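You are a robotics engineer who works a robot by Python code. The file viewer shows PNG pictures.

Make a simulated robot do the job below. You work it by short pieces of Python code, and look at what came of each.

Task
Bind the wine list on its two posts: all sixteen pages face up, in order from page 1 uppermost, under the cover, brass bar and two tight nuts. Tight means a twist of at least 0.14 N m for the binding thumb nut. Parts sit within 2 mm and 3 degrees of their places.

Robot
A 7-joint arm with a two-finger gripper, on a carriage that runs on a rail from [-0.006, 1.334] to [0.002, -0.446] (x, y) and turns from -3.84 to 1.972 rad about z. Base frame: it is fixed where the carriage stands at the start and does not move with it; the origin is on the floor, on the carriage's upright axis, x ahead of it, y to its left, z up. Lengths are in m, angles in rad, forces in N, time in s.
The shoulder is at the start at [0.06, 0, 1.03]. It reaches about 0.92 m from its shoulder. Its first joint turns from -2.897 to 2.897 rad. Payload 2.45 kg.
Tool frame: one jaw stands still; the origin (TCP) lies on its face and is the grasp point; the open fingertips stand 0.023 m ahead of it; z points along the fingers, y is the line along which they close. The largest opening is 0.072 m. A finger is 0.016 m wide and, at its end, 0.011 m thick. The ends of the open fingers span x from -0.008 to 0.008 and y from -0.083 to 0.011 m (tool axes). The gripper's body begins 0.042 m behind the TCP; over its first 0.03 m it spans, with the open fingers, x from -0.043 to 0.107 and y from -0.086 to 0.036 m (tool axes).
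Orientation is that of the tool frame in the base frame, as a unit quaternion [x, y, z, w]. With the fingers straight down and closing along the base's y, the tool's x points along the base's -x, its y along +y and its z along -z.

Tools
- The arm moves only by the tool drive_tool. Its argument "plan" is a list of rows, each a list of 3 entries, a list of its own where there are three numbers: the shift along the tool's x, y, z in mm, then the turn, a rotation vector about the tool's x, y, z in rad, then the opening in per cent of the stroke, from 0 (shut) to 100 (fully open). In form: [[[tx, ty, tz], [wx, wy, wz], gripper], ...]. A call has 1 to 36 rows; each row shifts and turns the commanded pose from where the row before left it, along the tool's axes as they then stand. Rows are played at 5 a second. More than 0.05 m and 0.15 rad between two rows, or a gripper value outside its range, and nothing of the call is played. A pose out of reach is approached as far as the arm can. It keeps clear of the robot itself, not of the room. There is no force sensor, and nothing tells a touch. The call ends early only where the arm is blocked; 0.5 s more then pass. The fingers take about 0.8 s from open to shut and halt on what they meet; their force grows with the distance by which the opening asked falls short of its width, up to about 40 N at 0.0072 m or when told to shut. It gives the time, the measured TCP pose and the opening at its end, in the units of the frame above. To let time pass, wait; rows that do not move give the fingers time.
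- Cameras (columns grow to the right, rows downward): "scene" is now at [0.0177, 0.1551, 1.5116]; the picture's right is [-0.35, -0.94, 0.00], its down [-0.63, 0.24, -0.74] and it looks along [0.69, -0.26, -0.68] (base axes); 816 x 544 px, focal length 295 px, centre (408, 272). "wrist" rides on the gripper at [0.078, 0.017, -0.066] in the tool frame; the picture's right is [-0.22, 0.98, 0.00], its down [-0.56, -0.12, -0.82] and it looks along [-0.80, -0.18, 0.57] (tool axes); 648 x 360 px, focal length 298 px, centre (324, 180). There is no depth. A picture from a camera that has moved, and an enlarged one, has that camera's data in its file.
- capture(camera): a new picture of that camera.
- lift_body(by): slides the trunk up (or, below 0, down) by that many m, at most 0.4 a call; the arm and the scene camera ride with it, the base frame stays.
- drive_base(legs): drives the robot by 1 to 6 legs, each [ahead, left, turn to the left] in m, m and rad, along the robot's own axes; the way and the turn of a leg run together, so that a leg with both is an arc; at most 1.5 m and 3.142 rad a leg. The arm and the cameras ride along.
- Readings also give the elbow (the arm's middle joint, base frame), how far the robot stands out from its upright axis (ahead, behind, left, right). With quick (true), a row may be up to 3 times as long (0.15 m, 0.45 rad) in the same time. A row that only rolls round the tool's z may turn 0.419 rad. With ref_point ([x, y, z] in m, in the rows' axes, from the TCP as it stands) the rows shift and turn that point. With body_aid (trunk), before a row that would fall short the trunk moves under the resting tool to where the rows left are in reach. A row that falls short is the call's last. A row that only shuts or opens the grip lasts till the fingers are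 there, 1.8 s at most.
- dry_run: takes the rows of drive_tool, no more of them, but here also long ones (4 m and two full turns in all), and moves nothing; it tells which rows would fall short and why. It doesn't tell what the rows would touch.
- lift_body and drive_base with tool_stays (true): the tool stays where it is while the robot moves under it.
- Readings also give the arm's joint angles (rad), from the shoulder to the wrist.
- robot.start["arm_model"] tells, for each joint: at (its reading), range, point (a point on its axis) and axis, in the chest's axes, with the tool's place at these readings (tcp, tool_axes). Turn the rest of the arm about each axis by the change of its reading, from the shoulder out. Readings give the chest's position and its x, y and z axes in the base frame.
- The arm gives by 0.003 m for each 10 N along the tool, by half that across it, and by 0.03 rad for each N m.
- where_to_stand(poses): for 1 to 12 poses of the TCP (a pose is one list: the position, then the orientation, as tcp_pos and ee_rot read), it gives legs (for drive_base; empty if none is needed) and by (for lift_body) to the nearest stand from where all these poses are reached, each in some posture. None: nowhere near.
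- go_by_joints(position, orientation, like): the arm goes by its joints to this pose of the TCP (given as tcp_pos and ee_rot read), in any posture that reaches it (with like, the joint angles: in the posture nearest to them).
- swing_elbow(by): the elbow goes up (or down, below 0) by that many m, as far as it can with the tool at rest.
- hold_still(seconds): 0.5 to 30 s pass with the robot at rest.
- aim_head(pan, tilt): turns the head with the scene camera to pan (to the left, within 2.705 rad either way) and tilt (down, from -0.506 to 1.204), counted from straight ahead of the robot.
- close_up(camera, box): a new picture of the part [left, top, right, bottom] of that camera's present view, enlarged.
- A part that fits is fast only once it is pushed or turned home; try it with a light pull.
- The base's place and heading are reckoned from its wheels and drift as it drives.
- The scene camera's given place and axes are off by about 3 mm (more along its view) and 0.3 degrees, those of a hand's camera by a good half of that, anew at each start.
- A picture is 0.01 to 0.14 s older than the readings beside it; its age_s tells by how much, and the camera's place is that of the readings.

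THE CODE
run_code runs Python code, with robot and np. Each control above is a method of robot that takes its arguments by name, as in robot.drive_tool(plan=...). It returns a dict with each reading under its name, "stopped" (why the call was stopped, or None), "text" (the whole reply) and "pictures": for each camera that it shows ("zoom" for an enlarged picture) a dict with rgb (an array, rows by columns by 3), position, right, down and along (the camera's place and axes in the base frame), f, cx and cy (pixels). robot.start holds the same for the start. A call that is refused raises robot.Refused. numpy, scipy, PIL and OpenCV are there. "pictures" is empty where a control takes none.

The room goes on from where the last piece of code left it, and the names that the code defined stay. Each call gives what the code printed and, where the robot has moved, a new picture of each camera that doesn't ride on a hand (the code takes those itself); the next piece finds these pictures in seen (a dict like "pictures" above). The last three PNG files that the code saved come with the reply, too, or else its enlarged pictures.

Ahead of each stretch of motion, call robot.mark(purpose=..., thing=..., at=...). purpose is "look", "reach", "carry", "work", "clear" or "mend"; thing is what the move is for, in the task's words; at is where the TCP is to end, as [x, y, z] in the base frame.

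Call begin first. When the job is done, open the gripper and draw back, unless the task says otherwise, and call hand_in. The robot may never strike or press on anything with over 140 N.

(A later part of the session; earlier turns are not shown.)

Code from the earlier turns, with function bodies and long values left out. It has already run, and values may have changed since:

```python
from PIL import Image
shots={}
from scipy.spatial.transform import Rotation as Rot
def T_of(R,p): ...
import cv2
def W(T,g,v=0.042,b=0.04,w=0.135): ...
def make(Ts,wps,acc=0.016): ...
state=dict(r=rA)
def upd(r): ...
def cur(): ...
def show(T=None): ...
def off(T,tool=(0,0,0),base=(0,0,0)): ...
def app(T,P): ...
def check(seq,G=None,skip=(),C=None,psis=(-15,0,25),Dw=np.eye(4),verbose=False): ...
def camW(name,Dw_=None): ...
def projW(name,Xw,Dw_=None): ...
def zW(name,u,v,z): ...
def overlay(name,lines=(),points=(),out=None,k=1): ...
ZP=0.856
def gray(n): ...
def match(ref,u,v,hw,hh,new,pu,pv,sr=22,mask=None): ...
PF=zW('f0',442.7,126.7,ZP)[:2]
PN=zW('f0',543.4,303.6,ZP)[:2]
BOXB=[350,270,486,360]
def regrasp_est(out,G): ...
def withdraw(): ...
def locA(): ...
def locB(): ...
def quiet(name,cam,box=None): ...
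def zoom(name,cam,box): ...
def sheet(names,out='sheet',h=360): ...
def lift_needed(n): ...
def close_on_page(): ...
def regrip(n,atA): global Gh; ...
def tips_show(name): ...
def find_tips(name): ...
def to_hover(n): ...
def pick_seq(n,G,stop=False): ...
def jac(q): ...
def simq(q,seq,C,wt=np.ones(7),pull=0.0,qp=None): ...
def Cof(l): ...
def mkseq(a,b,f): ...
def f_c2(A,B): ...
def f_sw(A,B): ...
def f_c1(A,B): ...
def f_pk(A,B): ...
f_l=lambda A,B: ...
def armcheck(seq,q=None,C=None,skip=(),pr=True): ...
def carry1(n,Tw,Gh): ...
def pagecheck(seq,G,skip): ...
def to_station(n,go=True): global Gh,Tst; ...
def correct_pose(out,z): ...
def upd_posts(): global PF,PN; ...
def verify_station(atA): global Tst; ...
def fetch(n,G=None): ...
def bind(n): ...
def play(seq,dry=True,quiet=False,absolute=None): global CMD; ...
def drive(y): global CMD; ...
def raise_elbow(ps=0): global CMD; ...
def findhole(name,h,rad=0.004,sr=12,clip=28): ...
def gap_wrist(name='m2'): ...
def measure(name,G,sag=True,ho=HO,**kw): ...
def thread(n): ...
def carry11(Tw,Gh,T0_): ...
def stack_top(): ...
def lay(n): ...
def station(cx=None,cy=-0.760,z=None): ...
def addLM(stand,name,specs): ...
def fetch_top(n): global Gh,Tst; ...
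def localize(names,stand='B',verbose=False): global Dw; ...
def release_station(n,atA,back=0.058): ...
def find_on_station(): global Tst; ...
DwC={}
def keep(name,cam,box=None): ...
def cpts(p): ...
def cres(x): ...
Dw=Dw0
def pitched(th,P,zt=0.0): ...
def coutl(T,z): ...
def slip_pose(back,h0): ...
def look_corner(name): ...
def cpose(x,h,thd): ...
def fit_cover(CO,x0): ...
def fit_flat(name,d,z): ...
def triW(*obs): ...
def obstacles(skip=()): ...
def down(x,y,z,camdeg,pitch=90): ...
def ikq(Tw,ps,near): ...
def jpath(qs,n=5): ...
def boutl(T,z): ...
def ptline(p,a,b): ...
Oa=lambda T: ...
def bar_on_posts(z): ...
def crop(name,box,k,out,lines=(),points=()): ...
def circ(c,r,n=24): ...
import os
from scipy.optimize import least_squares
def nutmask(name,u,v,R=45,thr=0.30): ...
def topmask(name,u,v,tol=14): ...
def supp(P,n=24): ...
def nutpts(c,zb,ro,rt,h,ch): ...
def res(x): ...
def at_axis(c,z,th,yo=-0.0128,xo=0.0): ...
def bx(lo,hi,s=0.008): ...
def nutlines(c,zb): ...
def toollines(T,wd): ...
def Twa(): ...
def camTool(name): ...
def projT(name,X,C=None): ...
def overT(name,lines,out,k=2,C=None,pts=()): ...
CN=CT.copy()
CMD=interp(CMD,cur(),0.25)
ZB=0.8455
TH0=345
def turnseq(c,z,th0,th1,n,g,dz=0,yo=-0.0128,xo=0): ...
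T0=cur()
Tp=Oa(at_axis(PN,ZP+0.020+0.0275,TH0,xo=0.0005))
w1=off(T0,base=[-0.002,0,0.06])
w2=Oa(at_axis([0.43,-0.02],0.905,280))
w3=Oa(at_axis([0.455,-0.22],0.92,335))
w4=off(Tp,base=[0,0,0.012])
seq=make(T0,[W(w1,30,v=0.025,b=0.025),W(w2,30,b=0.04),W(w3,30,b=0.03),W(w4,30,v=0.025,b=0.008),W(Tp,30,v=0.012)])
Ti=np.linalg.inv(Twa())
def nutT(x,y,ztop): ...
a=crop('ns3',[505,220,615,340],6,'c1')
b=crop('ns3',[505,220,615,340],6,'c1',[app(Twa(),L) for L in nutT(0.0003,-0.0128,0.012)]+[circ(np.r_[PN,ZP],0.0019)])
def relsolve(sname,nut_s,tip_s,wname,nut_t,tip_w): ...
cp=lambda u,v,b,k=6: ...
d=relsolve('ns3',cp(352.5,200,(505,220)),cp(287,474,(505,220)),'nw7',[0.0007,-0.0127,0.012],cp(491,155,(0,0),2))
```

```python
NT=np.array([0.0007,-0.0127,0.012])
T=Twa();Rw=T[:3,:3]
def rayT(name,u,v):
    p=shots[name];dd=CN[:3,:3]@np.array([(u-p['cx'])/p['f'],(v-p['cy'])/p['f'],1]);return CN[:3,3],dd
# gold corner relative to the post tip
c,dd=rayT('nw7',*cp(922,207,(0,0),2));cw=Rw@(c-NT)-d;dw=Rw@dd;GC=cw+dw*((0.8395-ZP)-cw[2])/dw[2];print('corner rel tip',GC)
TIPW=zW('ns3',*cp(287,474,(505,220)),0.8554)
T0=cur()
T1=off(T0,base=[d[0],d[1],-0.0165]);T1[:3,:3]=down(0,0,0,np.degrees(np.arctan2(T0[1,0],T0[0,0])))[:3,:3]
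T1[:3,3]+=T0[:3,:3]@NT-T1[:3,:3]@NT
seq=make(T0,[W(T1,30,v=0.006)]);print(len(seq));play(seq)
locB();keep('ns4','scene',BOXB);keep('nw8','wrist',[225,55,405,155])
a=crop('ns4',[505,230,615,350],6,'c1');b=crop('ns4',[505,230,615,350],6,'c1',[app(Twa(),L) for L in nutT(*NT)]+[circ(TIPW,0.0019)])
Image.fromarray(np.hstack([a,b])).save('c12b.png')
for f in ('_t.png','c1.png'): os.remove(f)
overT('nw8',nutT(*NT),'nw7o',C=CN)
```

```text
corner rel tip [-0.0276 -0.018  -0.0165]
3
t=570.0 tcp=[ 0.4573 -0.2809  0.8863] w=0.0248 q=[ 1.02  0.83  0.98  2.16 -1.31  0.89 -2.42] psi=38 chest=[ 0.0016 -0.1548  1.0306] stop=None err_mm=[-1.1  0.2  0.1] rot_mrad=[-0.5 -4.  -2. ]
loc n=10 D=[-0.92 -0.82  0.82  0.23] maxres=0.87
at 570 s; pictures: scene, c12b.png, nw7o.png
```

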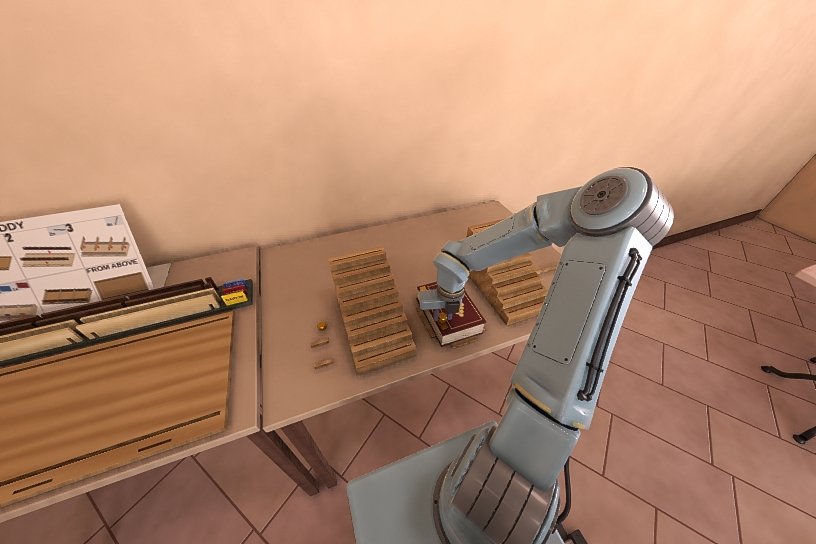

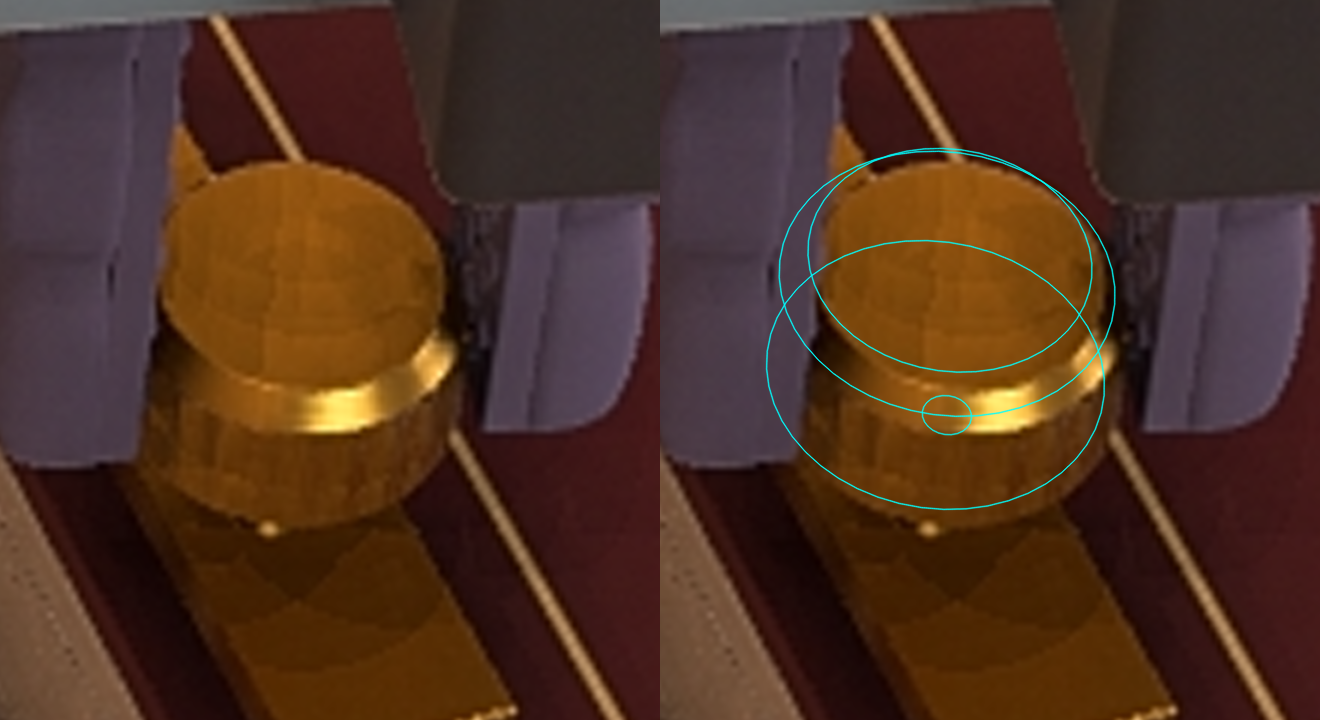

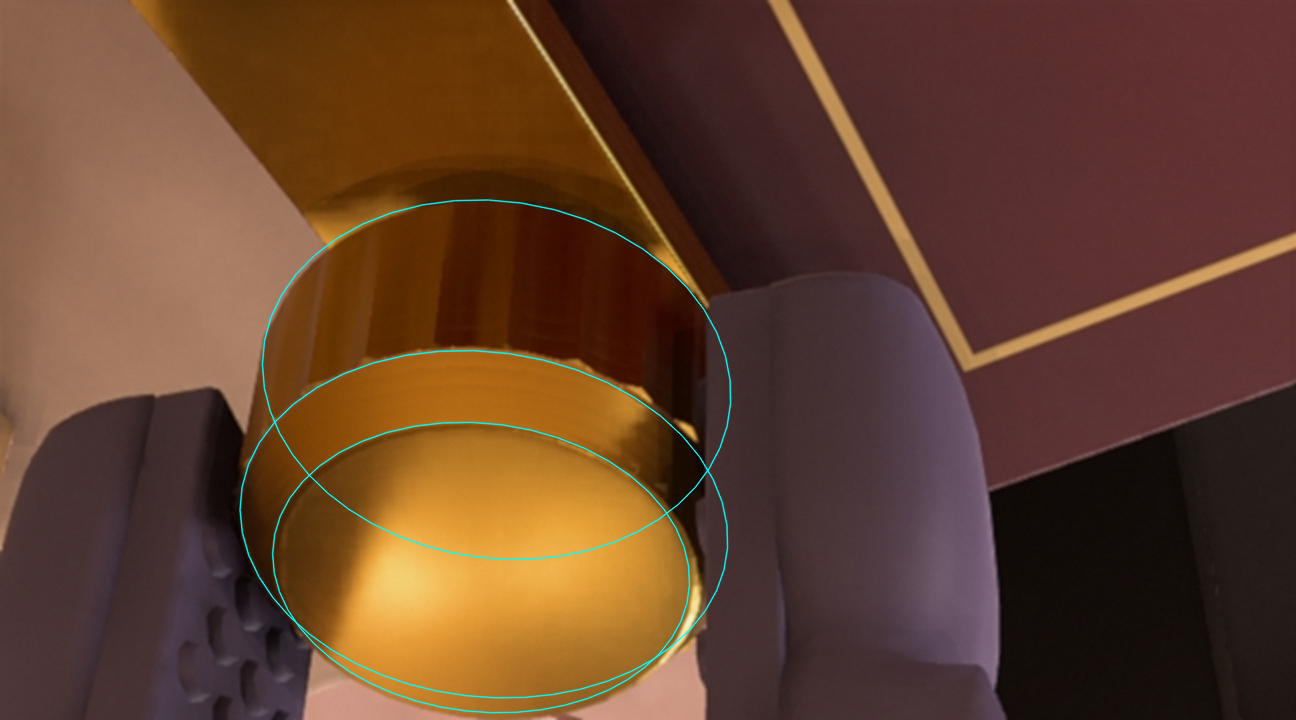

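```python
def relsolve2(sname,nut_s,tipw,wname,gc_px,GC):
    T=Twa()
    def f(d):
        a=(projW(sname,tipw-d)-np.array(nut_s))/2.1
        b=(projT(wname,NT+T[:3,:3].T@(d+GC),CN)-np.array(gc_px))/(shots[wname]['f']/135)*1.5
        return np.r_[a,b]
    s=least_squares(f,[0,0,-0.02],x_scale=0.001);print('tip - nut top (mm)',(s.x*1000).round(2),'res',s.fun.round(2));return s.x
m=match('ns3',610,352,14,12,'ns4',610,352);print(m,projW('ns4',zW('ns3',610,352,0.8395)), )
d=relsolve2('ns4',cp(303,274,(505,230)),TIPW,'nw8',cp(968,369,(0,0),2),GC)
print(projW('ns4',TIPW),cp(287,474,(505,220)))
```

```text
(np.float64(609.6625030636787), np.float64(352.03803900256753), 0.9844229817390442) [609.8629 351.7058]
tip - nut top (mm) [  0.36  -0.58 -17.89] res [-0.24  0.01 -0.18 -0.01]
[552.3138 298.6807] (552.4166666666666, 298.5833333333333)
at 570 s; pictures: none, as the robot has not moved
```

```python
T0=cur()
T1=off(T0,base=[0.0005,-0.0005,-0.008])
seq=make(T0,[W(T1,30,v=0.003)]);print(len(seq));play(seq)
keep('ns5','scene',BOXB);keep('nw9','wrist',[225,55,405,155])
a=crop('ns5',[505,240,615,360],6,'c1');b=crop('ns5',[505,240,615,360],6,'c1',[app(Twa(),L) for L in nutT(*NT)]+[circ(TIPW,0.0019)])
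Image.fromarray(np.hstack([a,b])).save('c12b.png')
for f in ('_t.png','c1.png'): os.remove(f)
overT('nw9',nutT(*NT),'nw7o',C=CN)
```

```text
3
t=570.7 tcp=[ 0.4578 -0.2811  0.8787] w=0.0248 q=[ 1.01  0.84  0.96  2.16 -1.32  0.88 -2.41] psi=38 chest=[ 0.0016 -0.1547  1.0306] stop=None err_mm=[0.  0.3 0.4] rot_mrad=[0.3 2.  0. ]
at 571 s; pictures: scene, c12b.png, nw7o.png
```

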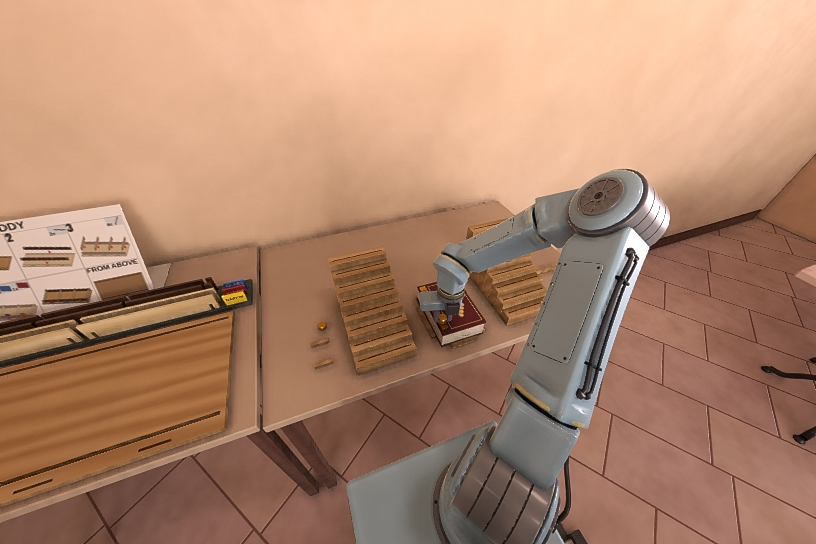

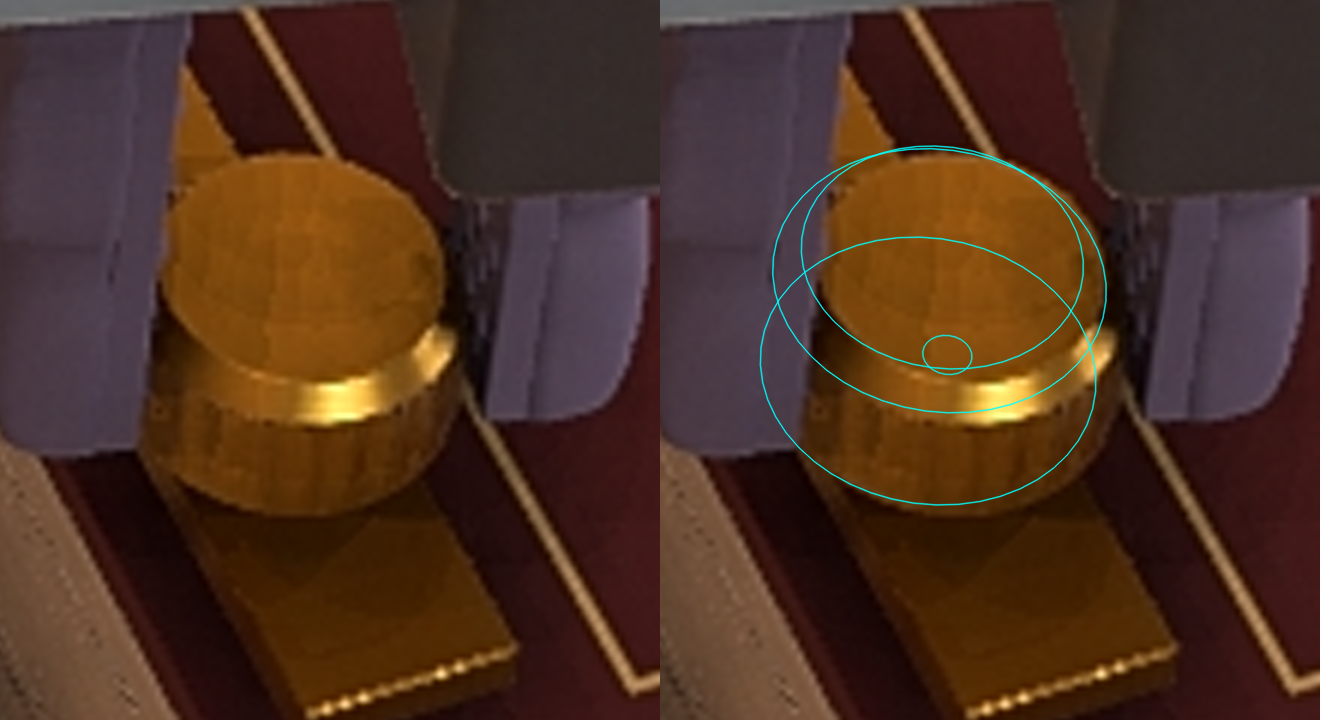

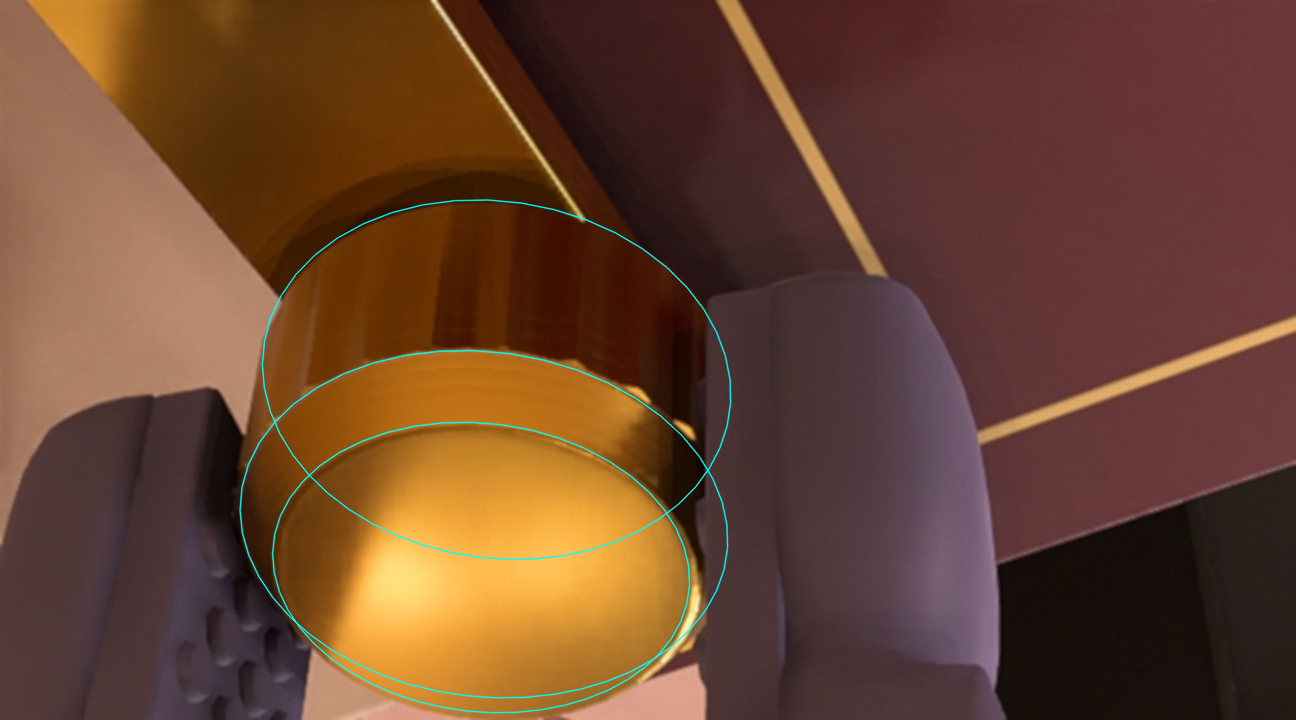

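```python
def gcpx(name,pts1,pts2):
    a=np.cross(np.r_[pts1[0],1],np.r_[pts1[1],1]);b=np.cross(np.r_[pts2[0],1],np.r_[pts2[1],1]);x=np.cross(a,b);return x[:2]/x[2]
print(relsolve2('ns5',cp(303,267,(505,240)),TIPW,'nw9',cp(*gcpx('nw9',[(717,0),(869,274)],[(981,446),(1295,330)]),(0,0),2),GC))
T0=cur()
T1=off(T0,base=[0.0,0.0,-0.005])
seq=make(T0,[W(T1,30,v=0.0025)]);print(len(seq));play(seq)
keep('ns6','scene',BOXB);keep('nw10','wrist',[225,55,405,155])
a=crop('ns6',[505,245,615,365],6,'c1');b=crop('ns6',[505,245,615,365],6,'c1',[app(Twa(),L) for L in nutT(*NT)]+[circ(TIPW,0.0019)])
Image.fromarray(np.hstack([a,b])).save('c12b.png')
for f in ('_t.png','c1.png'): os.remove(f)
overT('nw10',nutT(*NT),'nw7o',C=CN)
print(state['r']['text'])
```

```text
tip - nut top (mm) [ -0.06   0.16 -10.61] res [-0.3   0.01 -0.21 -0.01]
[-0.0001  0.0002 -0.0106]
3
t=571.5 tcp=[ 0.458  -0.2815  0.8779] w=0.0248 q=[ 1.01  0.84  0.96  2.16 -1.33  0.87 -2.4 ] psi=38 chest=[ 0.0003 -0.1559  1.0299] stop=None err_mm=[ 0.2 -0.4  4.2] rot_mrad=[ 1.7 -2.2 -2.2]
time_s: 571.5
tcp_pos: [0.458, -0.2815, 0.8779]
ee_rot: [0.991, -0.13, 0.002, -0.001]
gripper_width: 0.0248
joint angles: [1.012, 0.843, 0.955, 2.162, -1.33, 0.873, -2.405]
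elbow: [0.2589, -0.4078, 1.2845]
joints allow a turn about the tool's z of: [6.283, -0.524]
trunk travel left (down, up): [-0.513, 0.077]
robot x, y, heading: [-0.0029, -0.1526, 0.002]
stands out: [0.556, 0.228, 1.7, 0.501]
chest position: [0.0003, -0.1559, 1.0299]
chest axes: [[1.0, 0.0028, 0.0005], [-0.0028, 1.0, -0.0001], [-0.0005, 0.0001, 1.0]]
head pan, tilt: [-0.363, 0.744]
at 572 s; pictures: scene, c12b.png, nw7o.png
```

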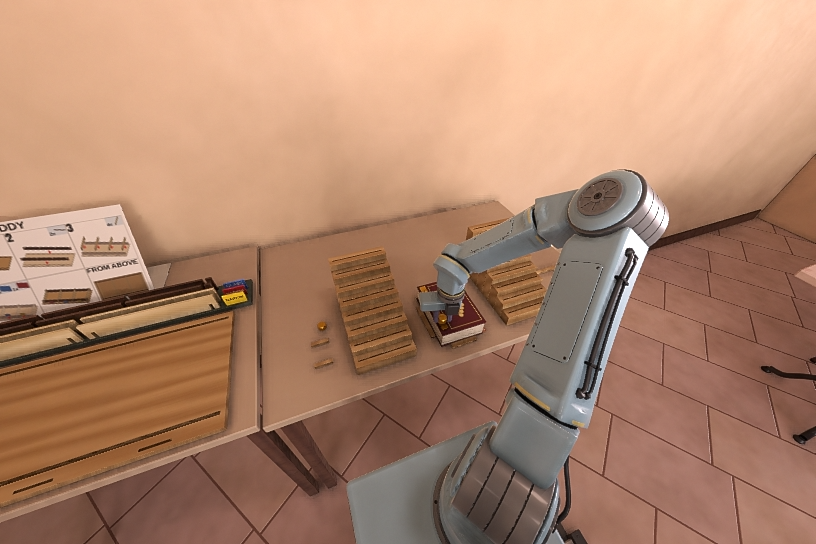

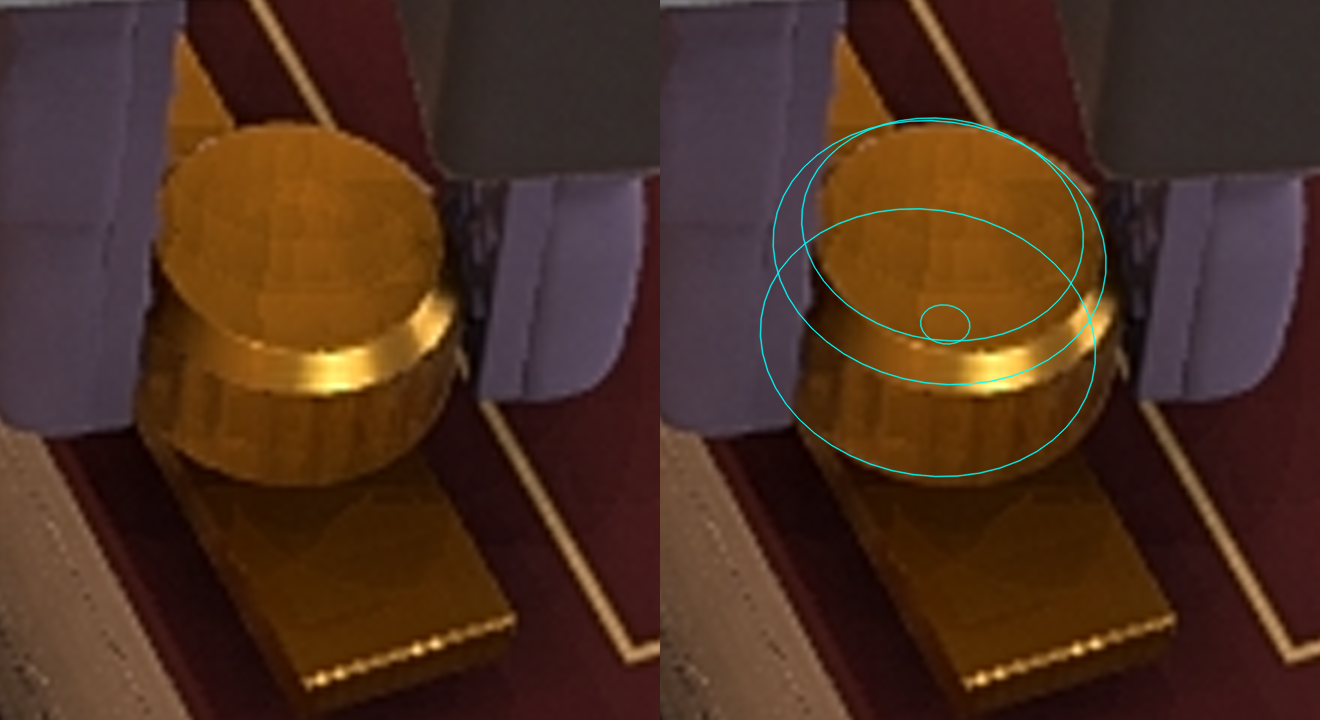

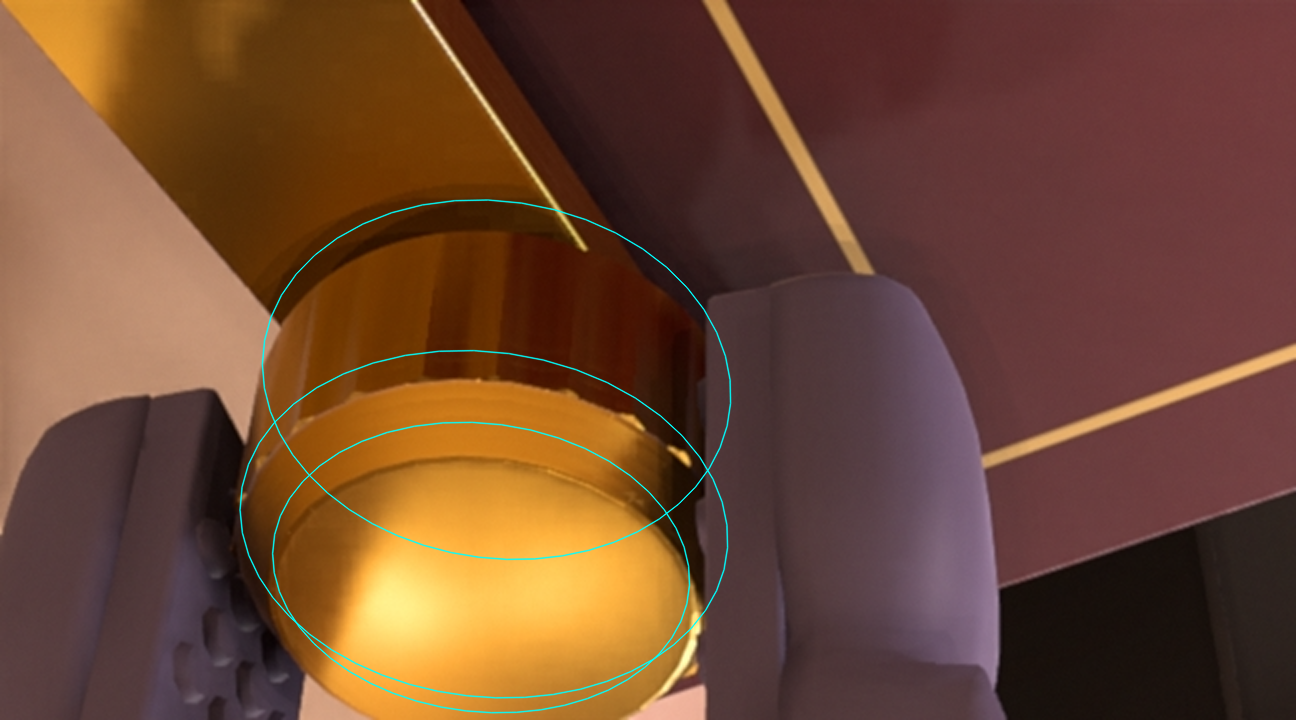

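```python
def roll(ws,g,dz=0.0,ref=None,dry=True):
    global CMD
    ref=[float(v) for v in (NT if ref is None else ref)];tot=sum(abs(w) for w in ws)
    R=[[[0,0,float(dz*1000*abs(w)/tot)],[0,0,float(w)],g] for w in ws]
    if dry:
        dd=robot.dry_run(plan=R,ref_point=ref)
        if 'every row' not in dd['text']: raise RuntimeError(dd['text'])
    A=cur();r=upd(robot.drive_tool(plan=R,ref_point=ref))
    Tr=T_of(np.eye(3),np.array(ref))
    for t,w_,_ in R: CMD=CMD@Tr@T_of(Rot.from_rotvec(w_).as_matrix(),np.array(t)/1000)@np.linalg.inv(Tr)
    show();B=cur()
    a0=np.arctan2(A[1,0],A[0,0]);a1=np.arctan2(B[1,0],B[0,0])
    print('heading',round(np.degrees(a1)%360,2),'lag mrad',round(((a1-(a0-sum(ws))+np.pi)%(2*np.pi)-np.pi)*1000,1),'axis pt',app(B,np.array(ref)).round(4),'tilt',B[:2,2].round(4))
    if r['stopped']: print(r['text'])
    return r
def nlook(tag,box=[505,245,615,365]):
    keep('ns'+tag,'scene',BOXB);keep('nw'+tag,'wrist',[225,65,405,165])
    a=crop('ns'+tag,box,6,'c1')
    Image.fromarray(np.hstack([cv2.resize(shots['ns'+tag]['rgb'][60:480,380:816],None,fx=720/420,fy=720/420),a])).save('c12b.png')
    for f in ('_t.png','c1.png'): os.remove(f)
    overT('nw'+tag,nutT(*NT),'nw7o',C=CN)
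print(app(cur(),NT))
robot.mark(purpose='work',thing='nut',at=[float(v) for v in Oa(at_axis(PN,ZB+0.027,45))[:3,3]])
roll([0.08,0.18,0.27,0.3,0.3,0.3,0.3,0.25,0.12],0)
nlook('11')
```

```text
[ 0.462  -0.2694  0.8659]
Traceback (most recent call last):
  File "code128", line 24, in <module>
    roll([0.08,0.18,0.27,0.3,0.3,0.3,0.3,0.25,0.12],0)
    ~~~~^^^^^^^^^^^^^^^^^^^^^^^^^^^^^^^^^^^^^^^^^^^^^^
  File "code128", line 8, in roll
    A=cur();r=upd(robot.drive_tool(plan=R,ref_point=ref))
                  ~~~~~~~~~~~~~~~~^^^^^^^^^^^^^^^^^^^^^^
Refused: row 2 steps farther than a row can; nothing moved
at 572 s; pictures: scene
```

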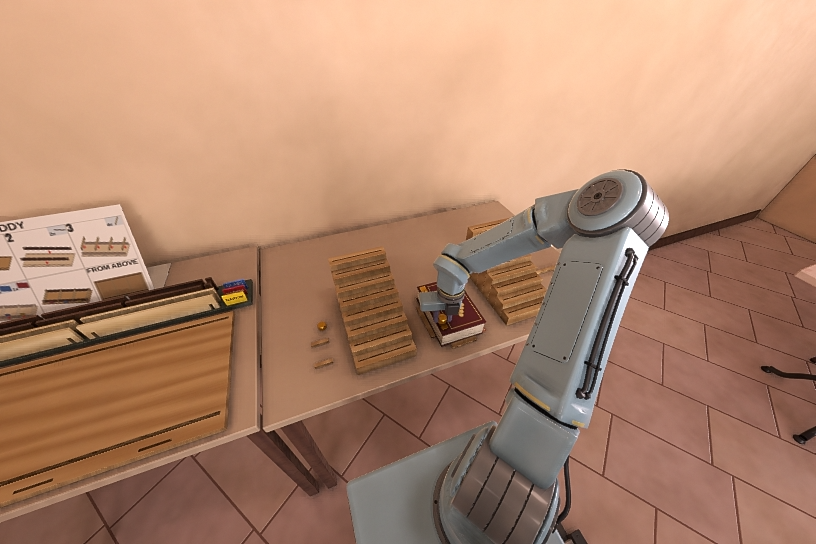

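```python
def ramp(a,m=0.148):
    n=max(1,int(np.ceil((abs(a)-0.14)/m)));mid=(abs(a)-0.14)/n
    return [np.sign(a)*w for w in [0.07]+[mid]*n+[0.07]]
roll(ramp(2.1),0)
nlook('11')
```

```text
t=575.1 tcp=[ 0.4531 -0.2608  0.8763] w=0.0247 q=[ 0.8   0.7   0.7   2.2  -1.08  0.65 -0.35] psi=25 chest=[ 0.0001 -0.1559  1.0297] stop=None
heading 224.67 lag mrad -1.1 axis pt [ 0.4615 -0.2704  0.8643] tilt [-0.0011 -0.0026]
at 575 s; pictures: scene, c12b.png, nw7o.png
```

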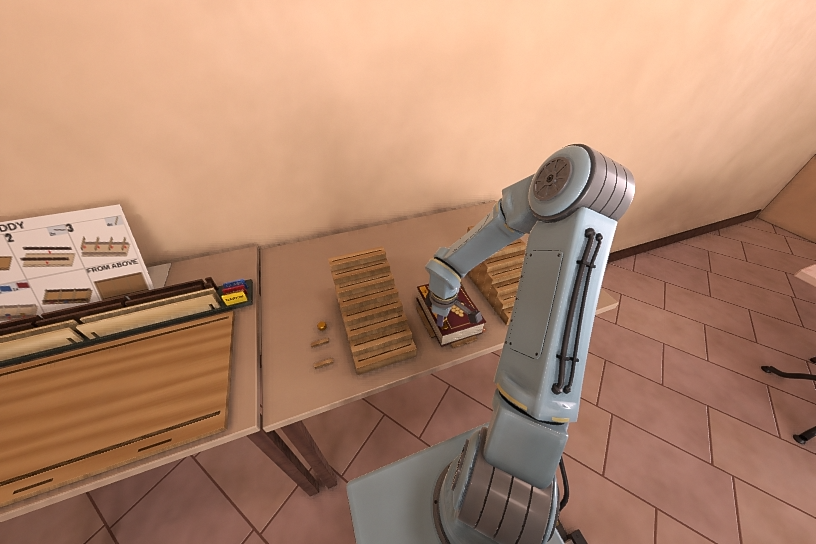

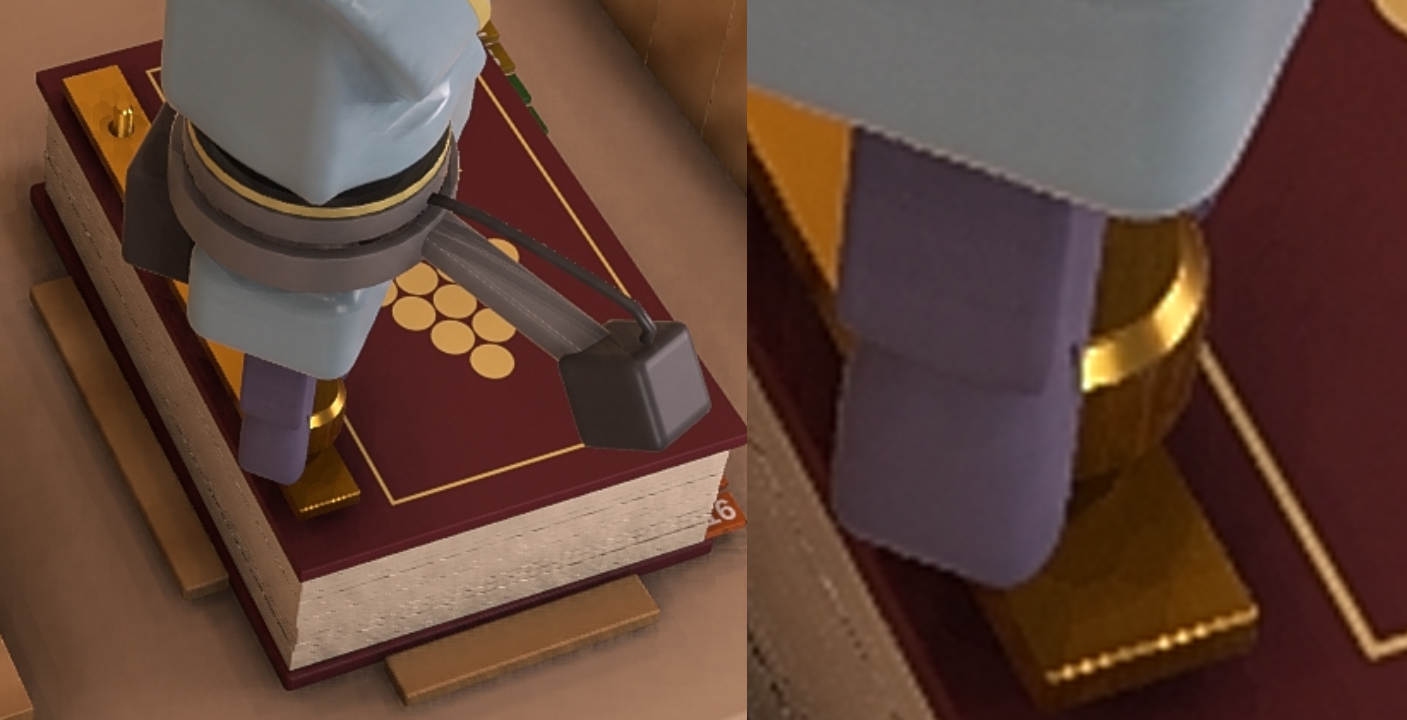

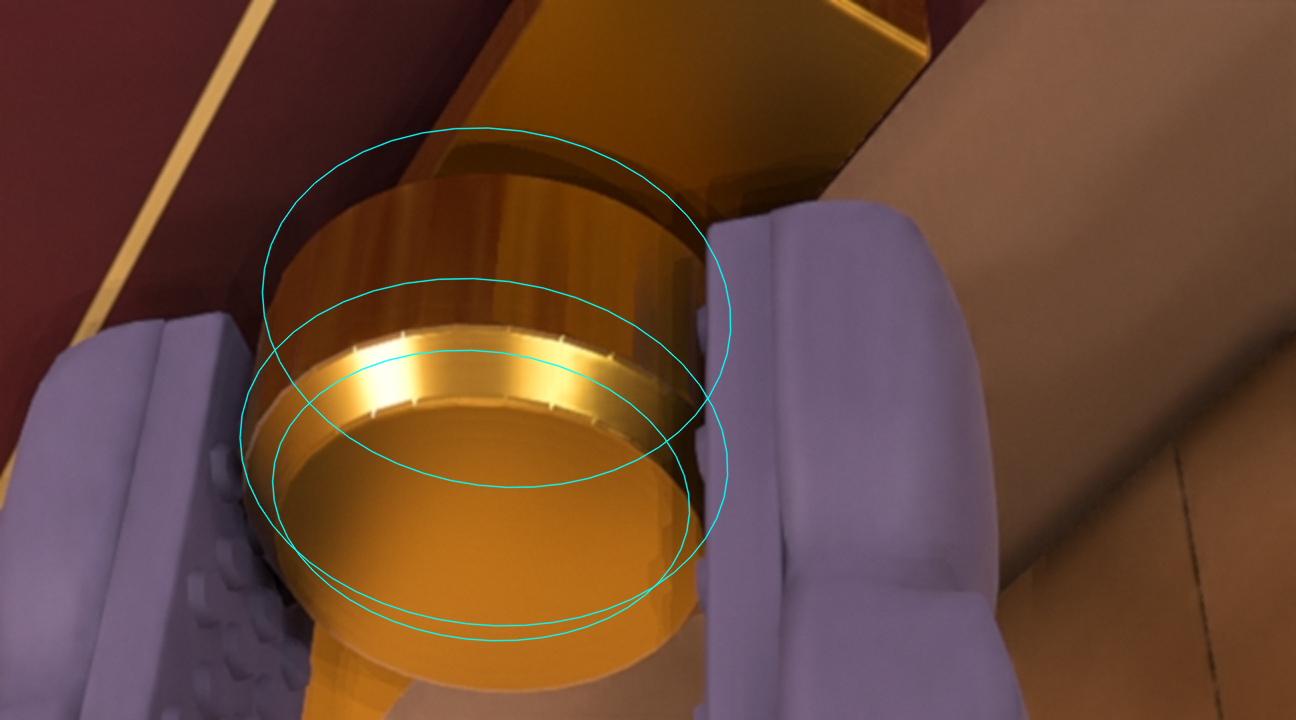

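```python
def nutW(c,zt): return [circ([c[0],c[1],zt],0.0108,48),circ([c[0],c[1],zt-0.0028],0.0128,48),circ([c[0],c[1],zt-0.014],0.013,48)]
ims=[]
for n in ('ns5','ns6','ns11'):
    ims.append(crop(n,[520,255,600,345],6,'c1',nutW(TIPW,TIPW[2]+0.0106)))
ims2=[crop(n,[520,255,600,345],6,'c1') for n in ('ns5','ns6','ns11')]
Image.fromarray(np.vstack([np.hstack(ims),np.hstack(ims2)])).save('c12b.png')
for f in ('_t.png','c1.png'): os.remove(f)
for n in ('ns5','ns6','ns11'): print(match('ns3',610,352,14,12,n,610,352),projW(n,zW('ns3',610,352,0.8395)))
```

```text
(np.float64(610.0889037176967), np.float64(351.895905777812), 0.9967436194419861) [609.9317 351.6788]
(np.float64(609.5904053747654), np.float64(351.9143287912011), 0.9726525545120239) [609.5587 351.5662]
(np.float64(608.8327893316746), np.float64(351.06680814921856), 0.99498450756073) [609.5565 351.275 ]
at 575 s; pictures: c12b.png
```

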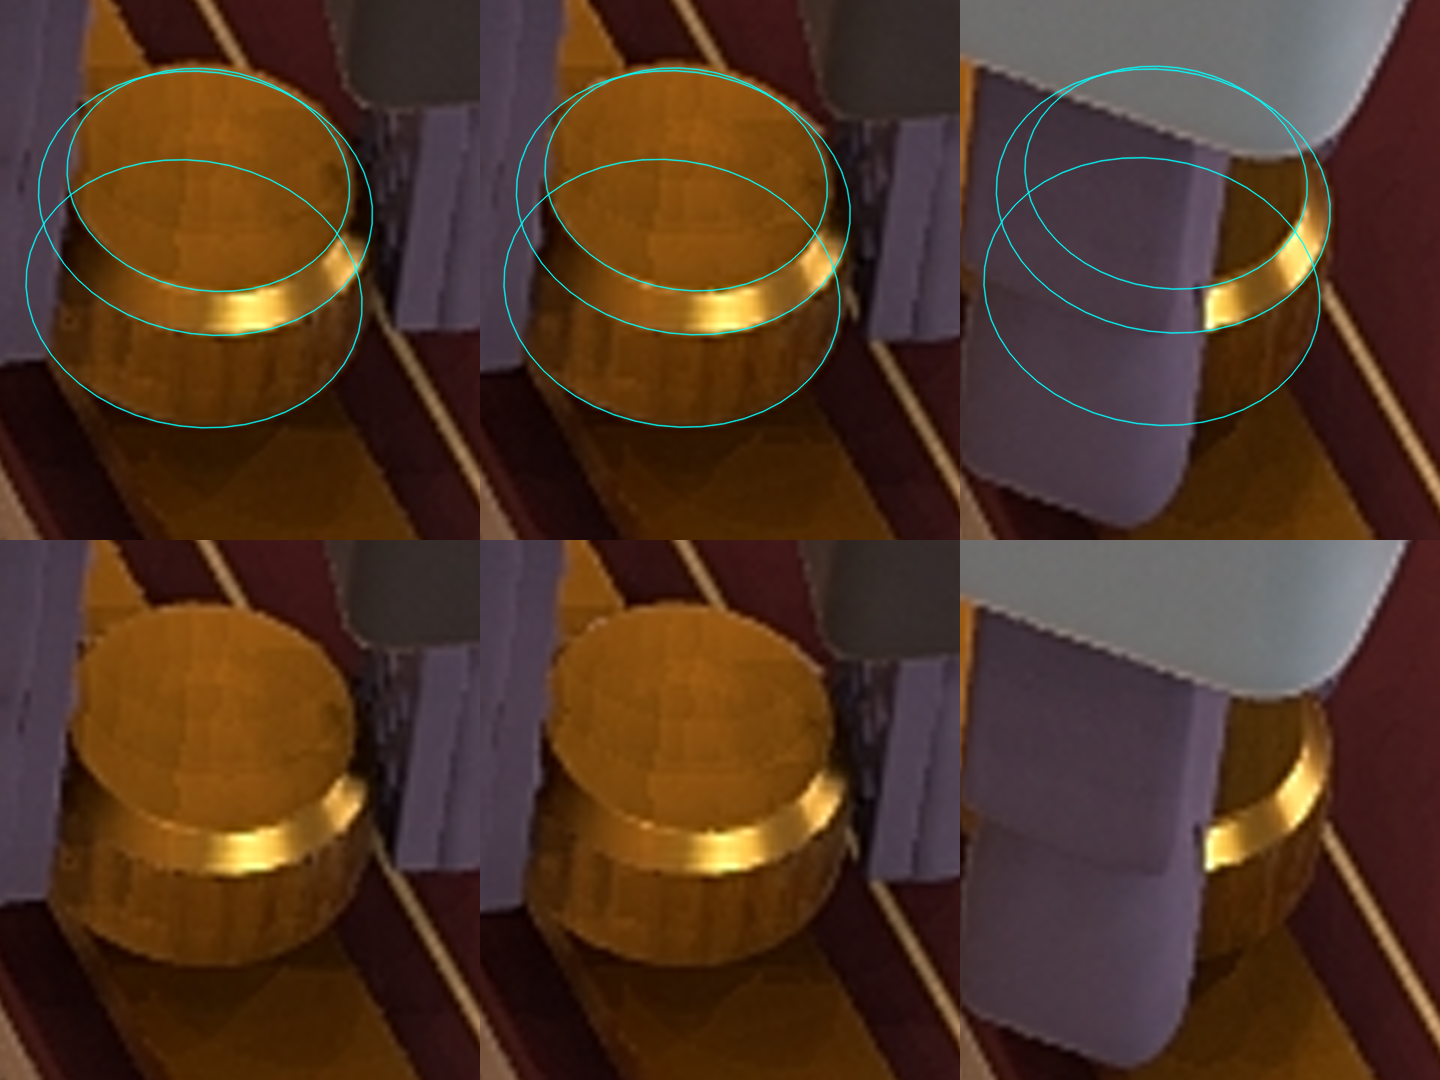

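```python
def rayWn(name,u,v):
    p=shots[name];C=camW(name,DwC[name]);dd=C[:3,:3]@np.array([(u-p['cx'])/p['f'],(v-p['cy'])/p['f'],1]);return C[:3,3],dd
def yzline(name,p1,p2,x0,z0,k=1):
    c,d1=rayWn(name,*cp(*p1,(0,0),k));_,d2=rayWn(name,*cp(*p2,(0,0),k));n=np.cross(d1,d2);n/=np.hypot(n[1],n[2])
    return n[1:],n@c-n[0]*x0
def inter(a,b): return np.linalg.solve(np.array([a[0],b[0]]),[a[1],b[1]])
x0=0.472
A={'gold':yzline('bw11',(8,0),(175,328),x0,0),'r':yzline('bw11',(69,0),(243,358),x0,0),'l':yzline('bw11',(286,0),(383,318),x0,0),'lb':yzline('bw11',(299,0),(391,305),x0,0)}
for nm,Bq in (('nw7',{'gold':((822,0),(926,196)),'r':((598,0),(774,281)),'l':((266,0),(420,207)),'rb':((629,0),(789,275))}),('nw9',{'gold':((726,0),(879,275)),'r':((435,0),(582,218)),'l':((28,0),(279,296)),'rb':((480,0),(631,240))})):
    o={k:inter(A[k],yzline(nm,*Bq[k],x0,0,2)) for k in ('gold','r','l')};print(nm,o)
    L=yzline(nm,*Bq['rb'],x0,0,2);print(' bottom right z',(L[1]-L[0][0]*o['r'][0])/L[0][1],'bottom left z',(A['lb'][1]-A['lb'][0][0]*o['l'][0])/A['lb'][0][1])
print(triW(('bw11',149,45),('nw7',245.25,77.25)))
```

```text
nw7 {'gold': array([-0.287 ,  0.8403]), 'r': array([-0.2771,  0.8491]), 'l': array([-0.259 ,  0.8486])}
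 bottom right z 0.8431087106045105 bottom left z 0.8431025839133166
nw9 {'gold': array([-0.2868,  0.8407]), 'r': array([-0.2767,  0.8499]), 'l': array([-0.2588,  0.8496])}
 bottom right z 0.8450847136538243 bottom left z 0.8440858931477072
(array([ 0.46  , -0.2691,  0.8587]), [1.0, 1.0])
at 575 s; pictures: none, as the robot has not moved
```

```python
for n in ('br0','br1','br2','bw0','bw1','bw2','bw3','bs0','bs1','bs2','bs3'): print(n,shots[n]['rgb'].shape,round(shots[n]['f']),np.round(shots[n]['position'],3))
Image.fromarray(np.vstack([np.hstack([shots['br0']['rgb'],shots['br1']['rgb']]) if shots['br0']['rgb'].shape==shots['br1']['rgb'].shape else shots['br0']['rgb']])).save('a1.png')
Image.fromarray(np.vstack([np.hstack([shots['bw0']['rgb'],shots['bw1']['rgb']]),np.hstack([shots['bw2']['rgb'],shots['bw3']['rgb']])])).save('a2.png')
Image.fromarray(np.hstack([shots['bs0']['rgb'],shots['bs2']['rgb']])).save('a3.png')
```

```text
br0 (544, 816, 3) 1459 [ 0.018 -0.     1.51 ]
br1 (544, 816, 3) 2139 [ 0.018 -0.     1.51 ]
br2 (544, 816, 3) 4011 [ 0.018 -0.     1.51 ]
bw0 (360, 648, 3) 298 [0.432 0.2   0.896]
bw1 (360, 648, 3) 536 [0.432 0.2   0.896]
bw2 (360, 648, 3) 536 [0.425 0.193 0.869]
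bw3 (360, 648, 3) 536 [0.426 0.194 0.869]
bs0 (544, 816, 3) 1459 [ 0.018 -0.     1.512]
bs1 (544, 816, 3) 4719 [ 0.018 -0.     1.512]
bs2 (544, 816, 3) 2674 [ 0.018 -0.     1.512]
bs3 (544, 816, 3) 1770 [ 0.018 -0.     1.511]
at 575 s; pictures: a1.png, a2.png, a3.png
```

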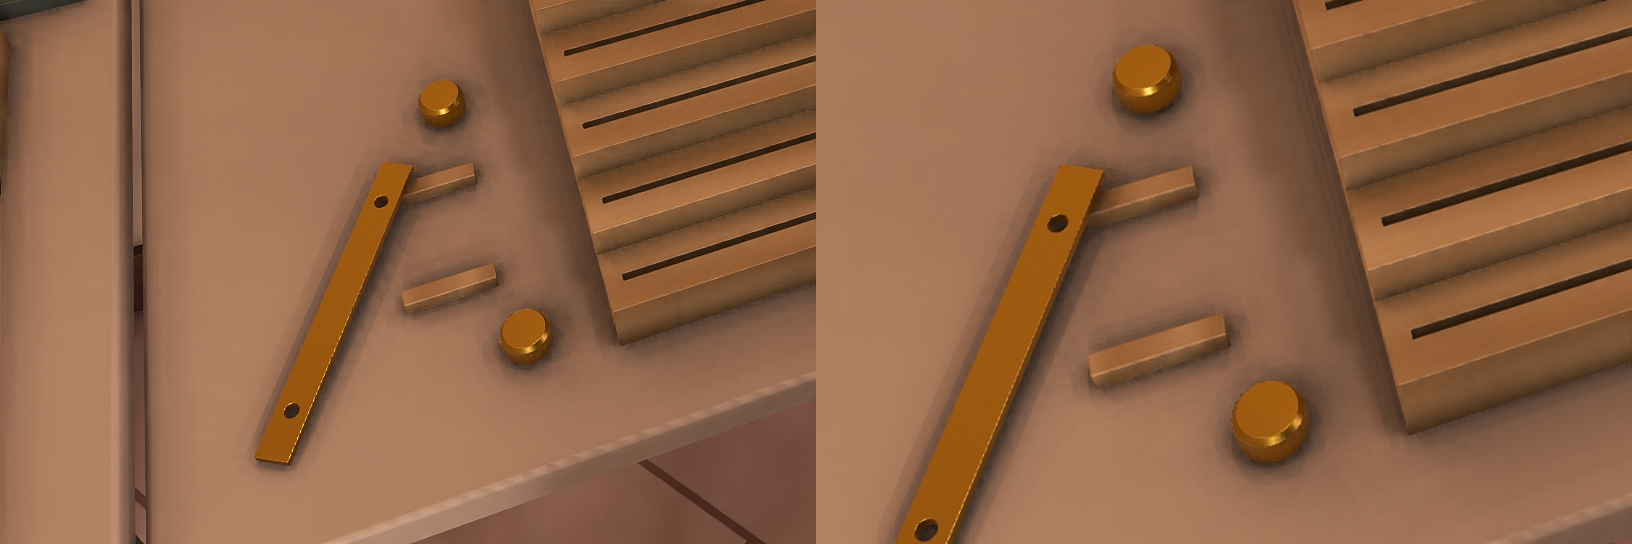

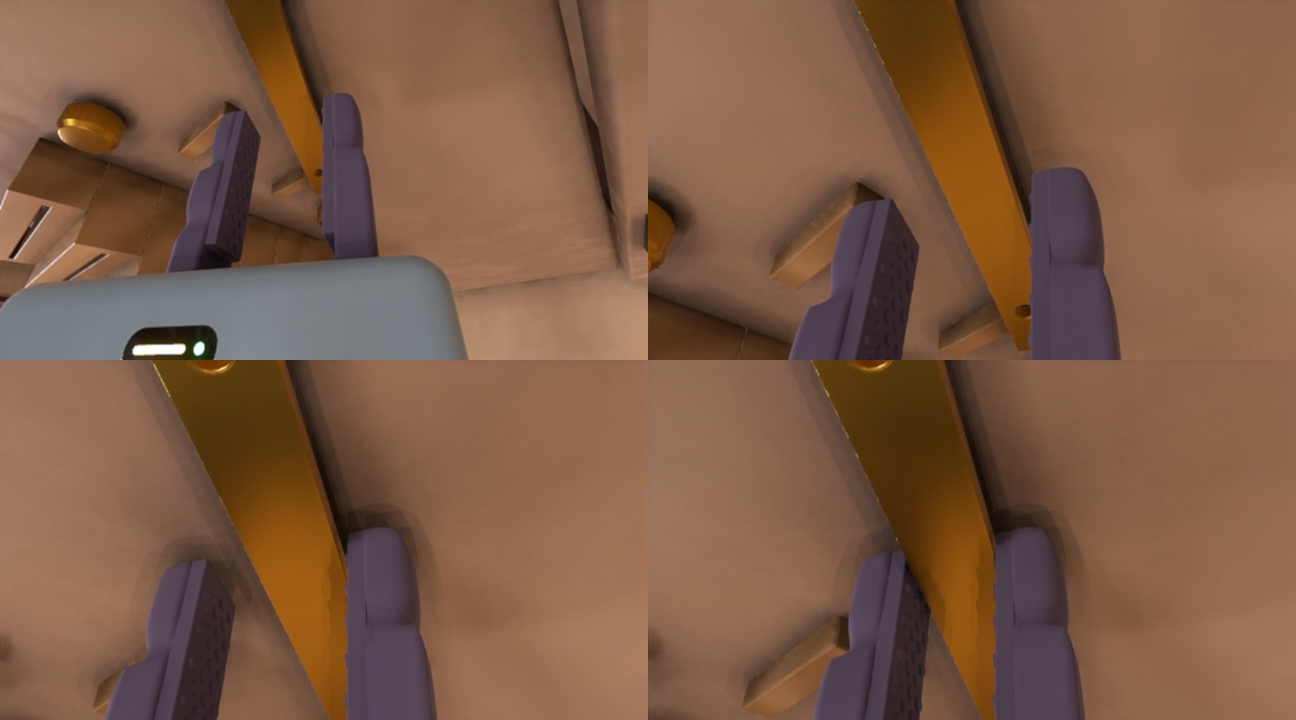

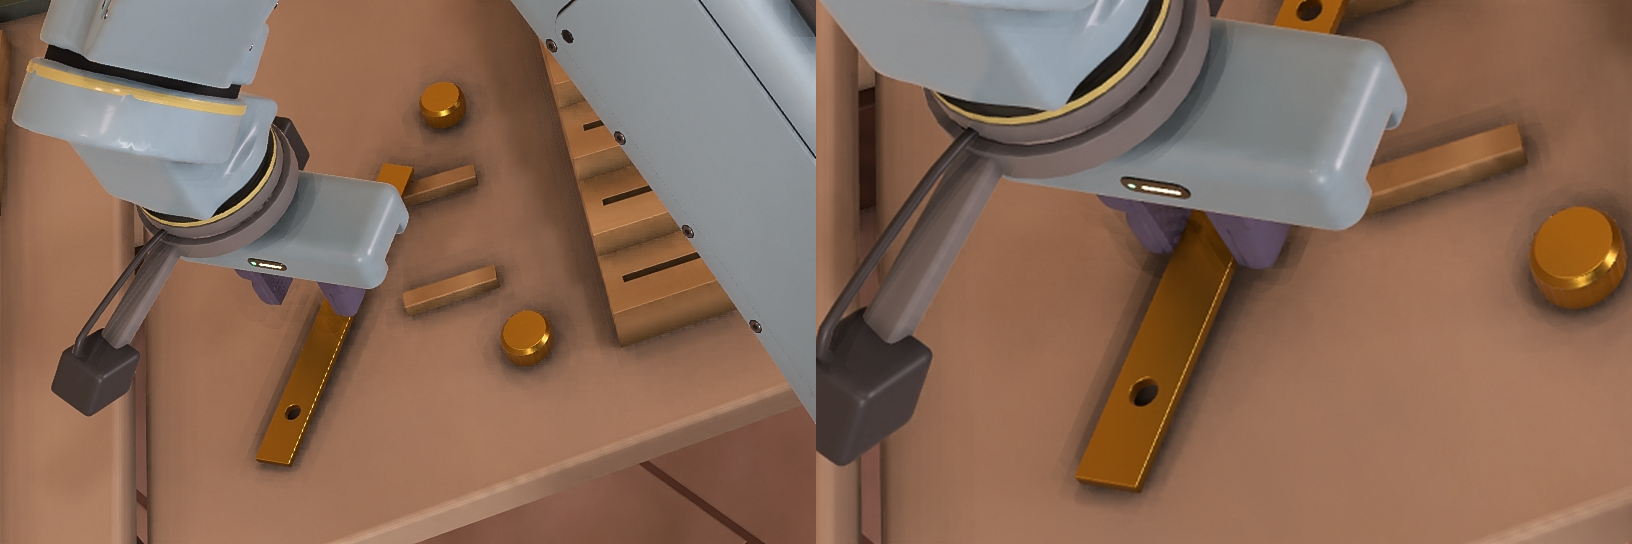

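```python
print(list(shots.keys())[:40])
p0=robot.start['pictures']['scene'];shots['st0']=p0;DwC['st0']=np.eye(4)
u,v=projW('st0',np.array([0.5,0.1,0.79]),np.eye(4));print(u,v)
im=p0['rgb'][int(v)-45:int(v)+45,int(u)-60:int(u)+60]
Image.fromarray(cv2.resize(im,None,fx=7,fy=7,interpolation=cv2.INTER_CUBIC)).save('a1.png')
keep('nw12','wrist');Image.fromarray(cv2.resize(shots['nw12']['rgb'],None,fx=2,fy=2,interpolation=cv2.INTER_CUBIC)).save('a2.png')
keep('nw13','wrist',[240,10,420,110]);g=np.clip((shots['nw13']['rgb']/255.)**0.55*255,0,255).astype(np.uint8)
Image.fromarray(cv2.resize(g,None,fx=2,fy=2,interpolation=cv2.INTER_CUBIC)).save('a3.png')
```

```text
['a0', 'a1', 'w0', 'w1', 'w2', 'w3', 'z0', 'z1', 'z2', 'w4', 'a2', 'a3', 'sA', 'wA', 'b0', 'b1', 'b2', 'b3', 'b4', 'b5', 'c0', 'c1', 'c2', 'd0', 'd1', 'd2', 'd3', 'e0', 'e1', 'e2', 'e3', 'e4', 'e5', 'f0', 'f1', 'f2', 'g0', 'g1', 'h0', 'h1']
366.52388917016043 344.7487398613395
at 575 s; pictures: a1.png, a2.png, a3.png
```

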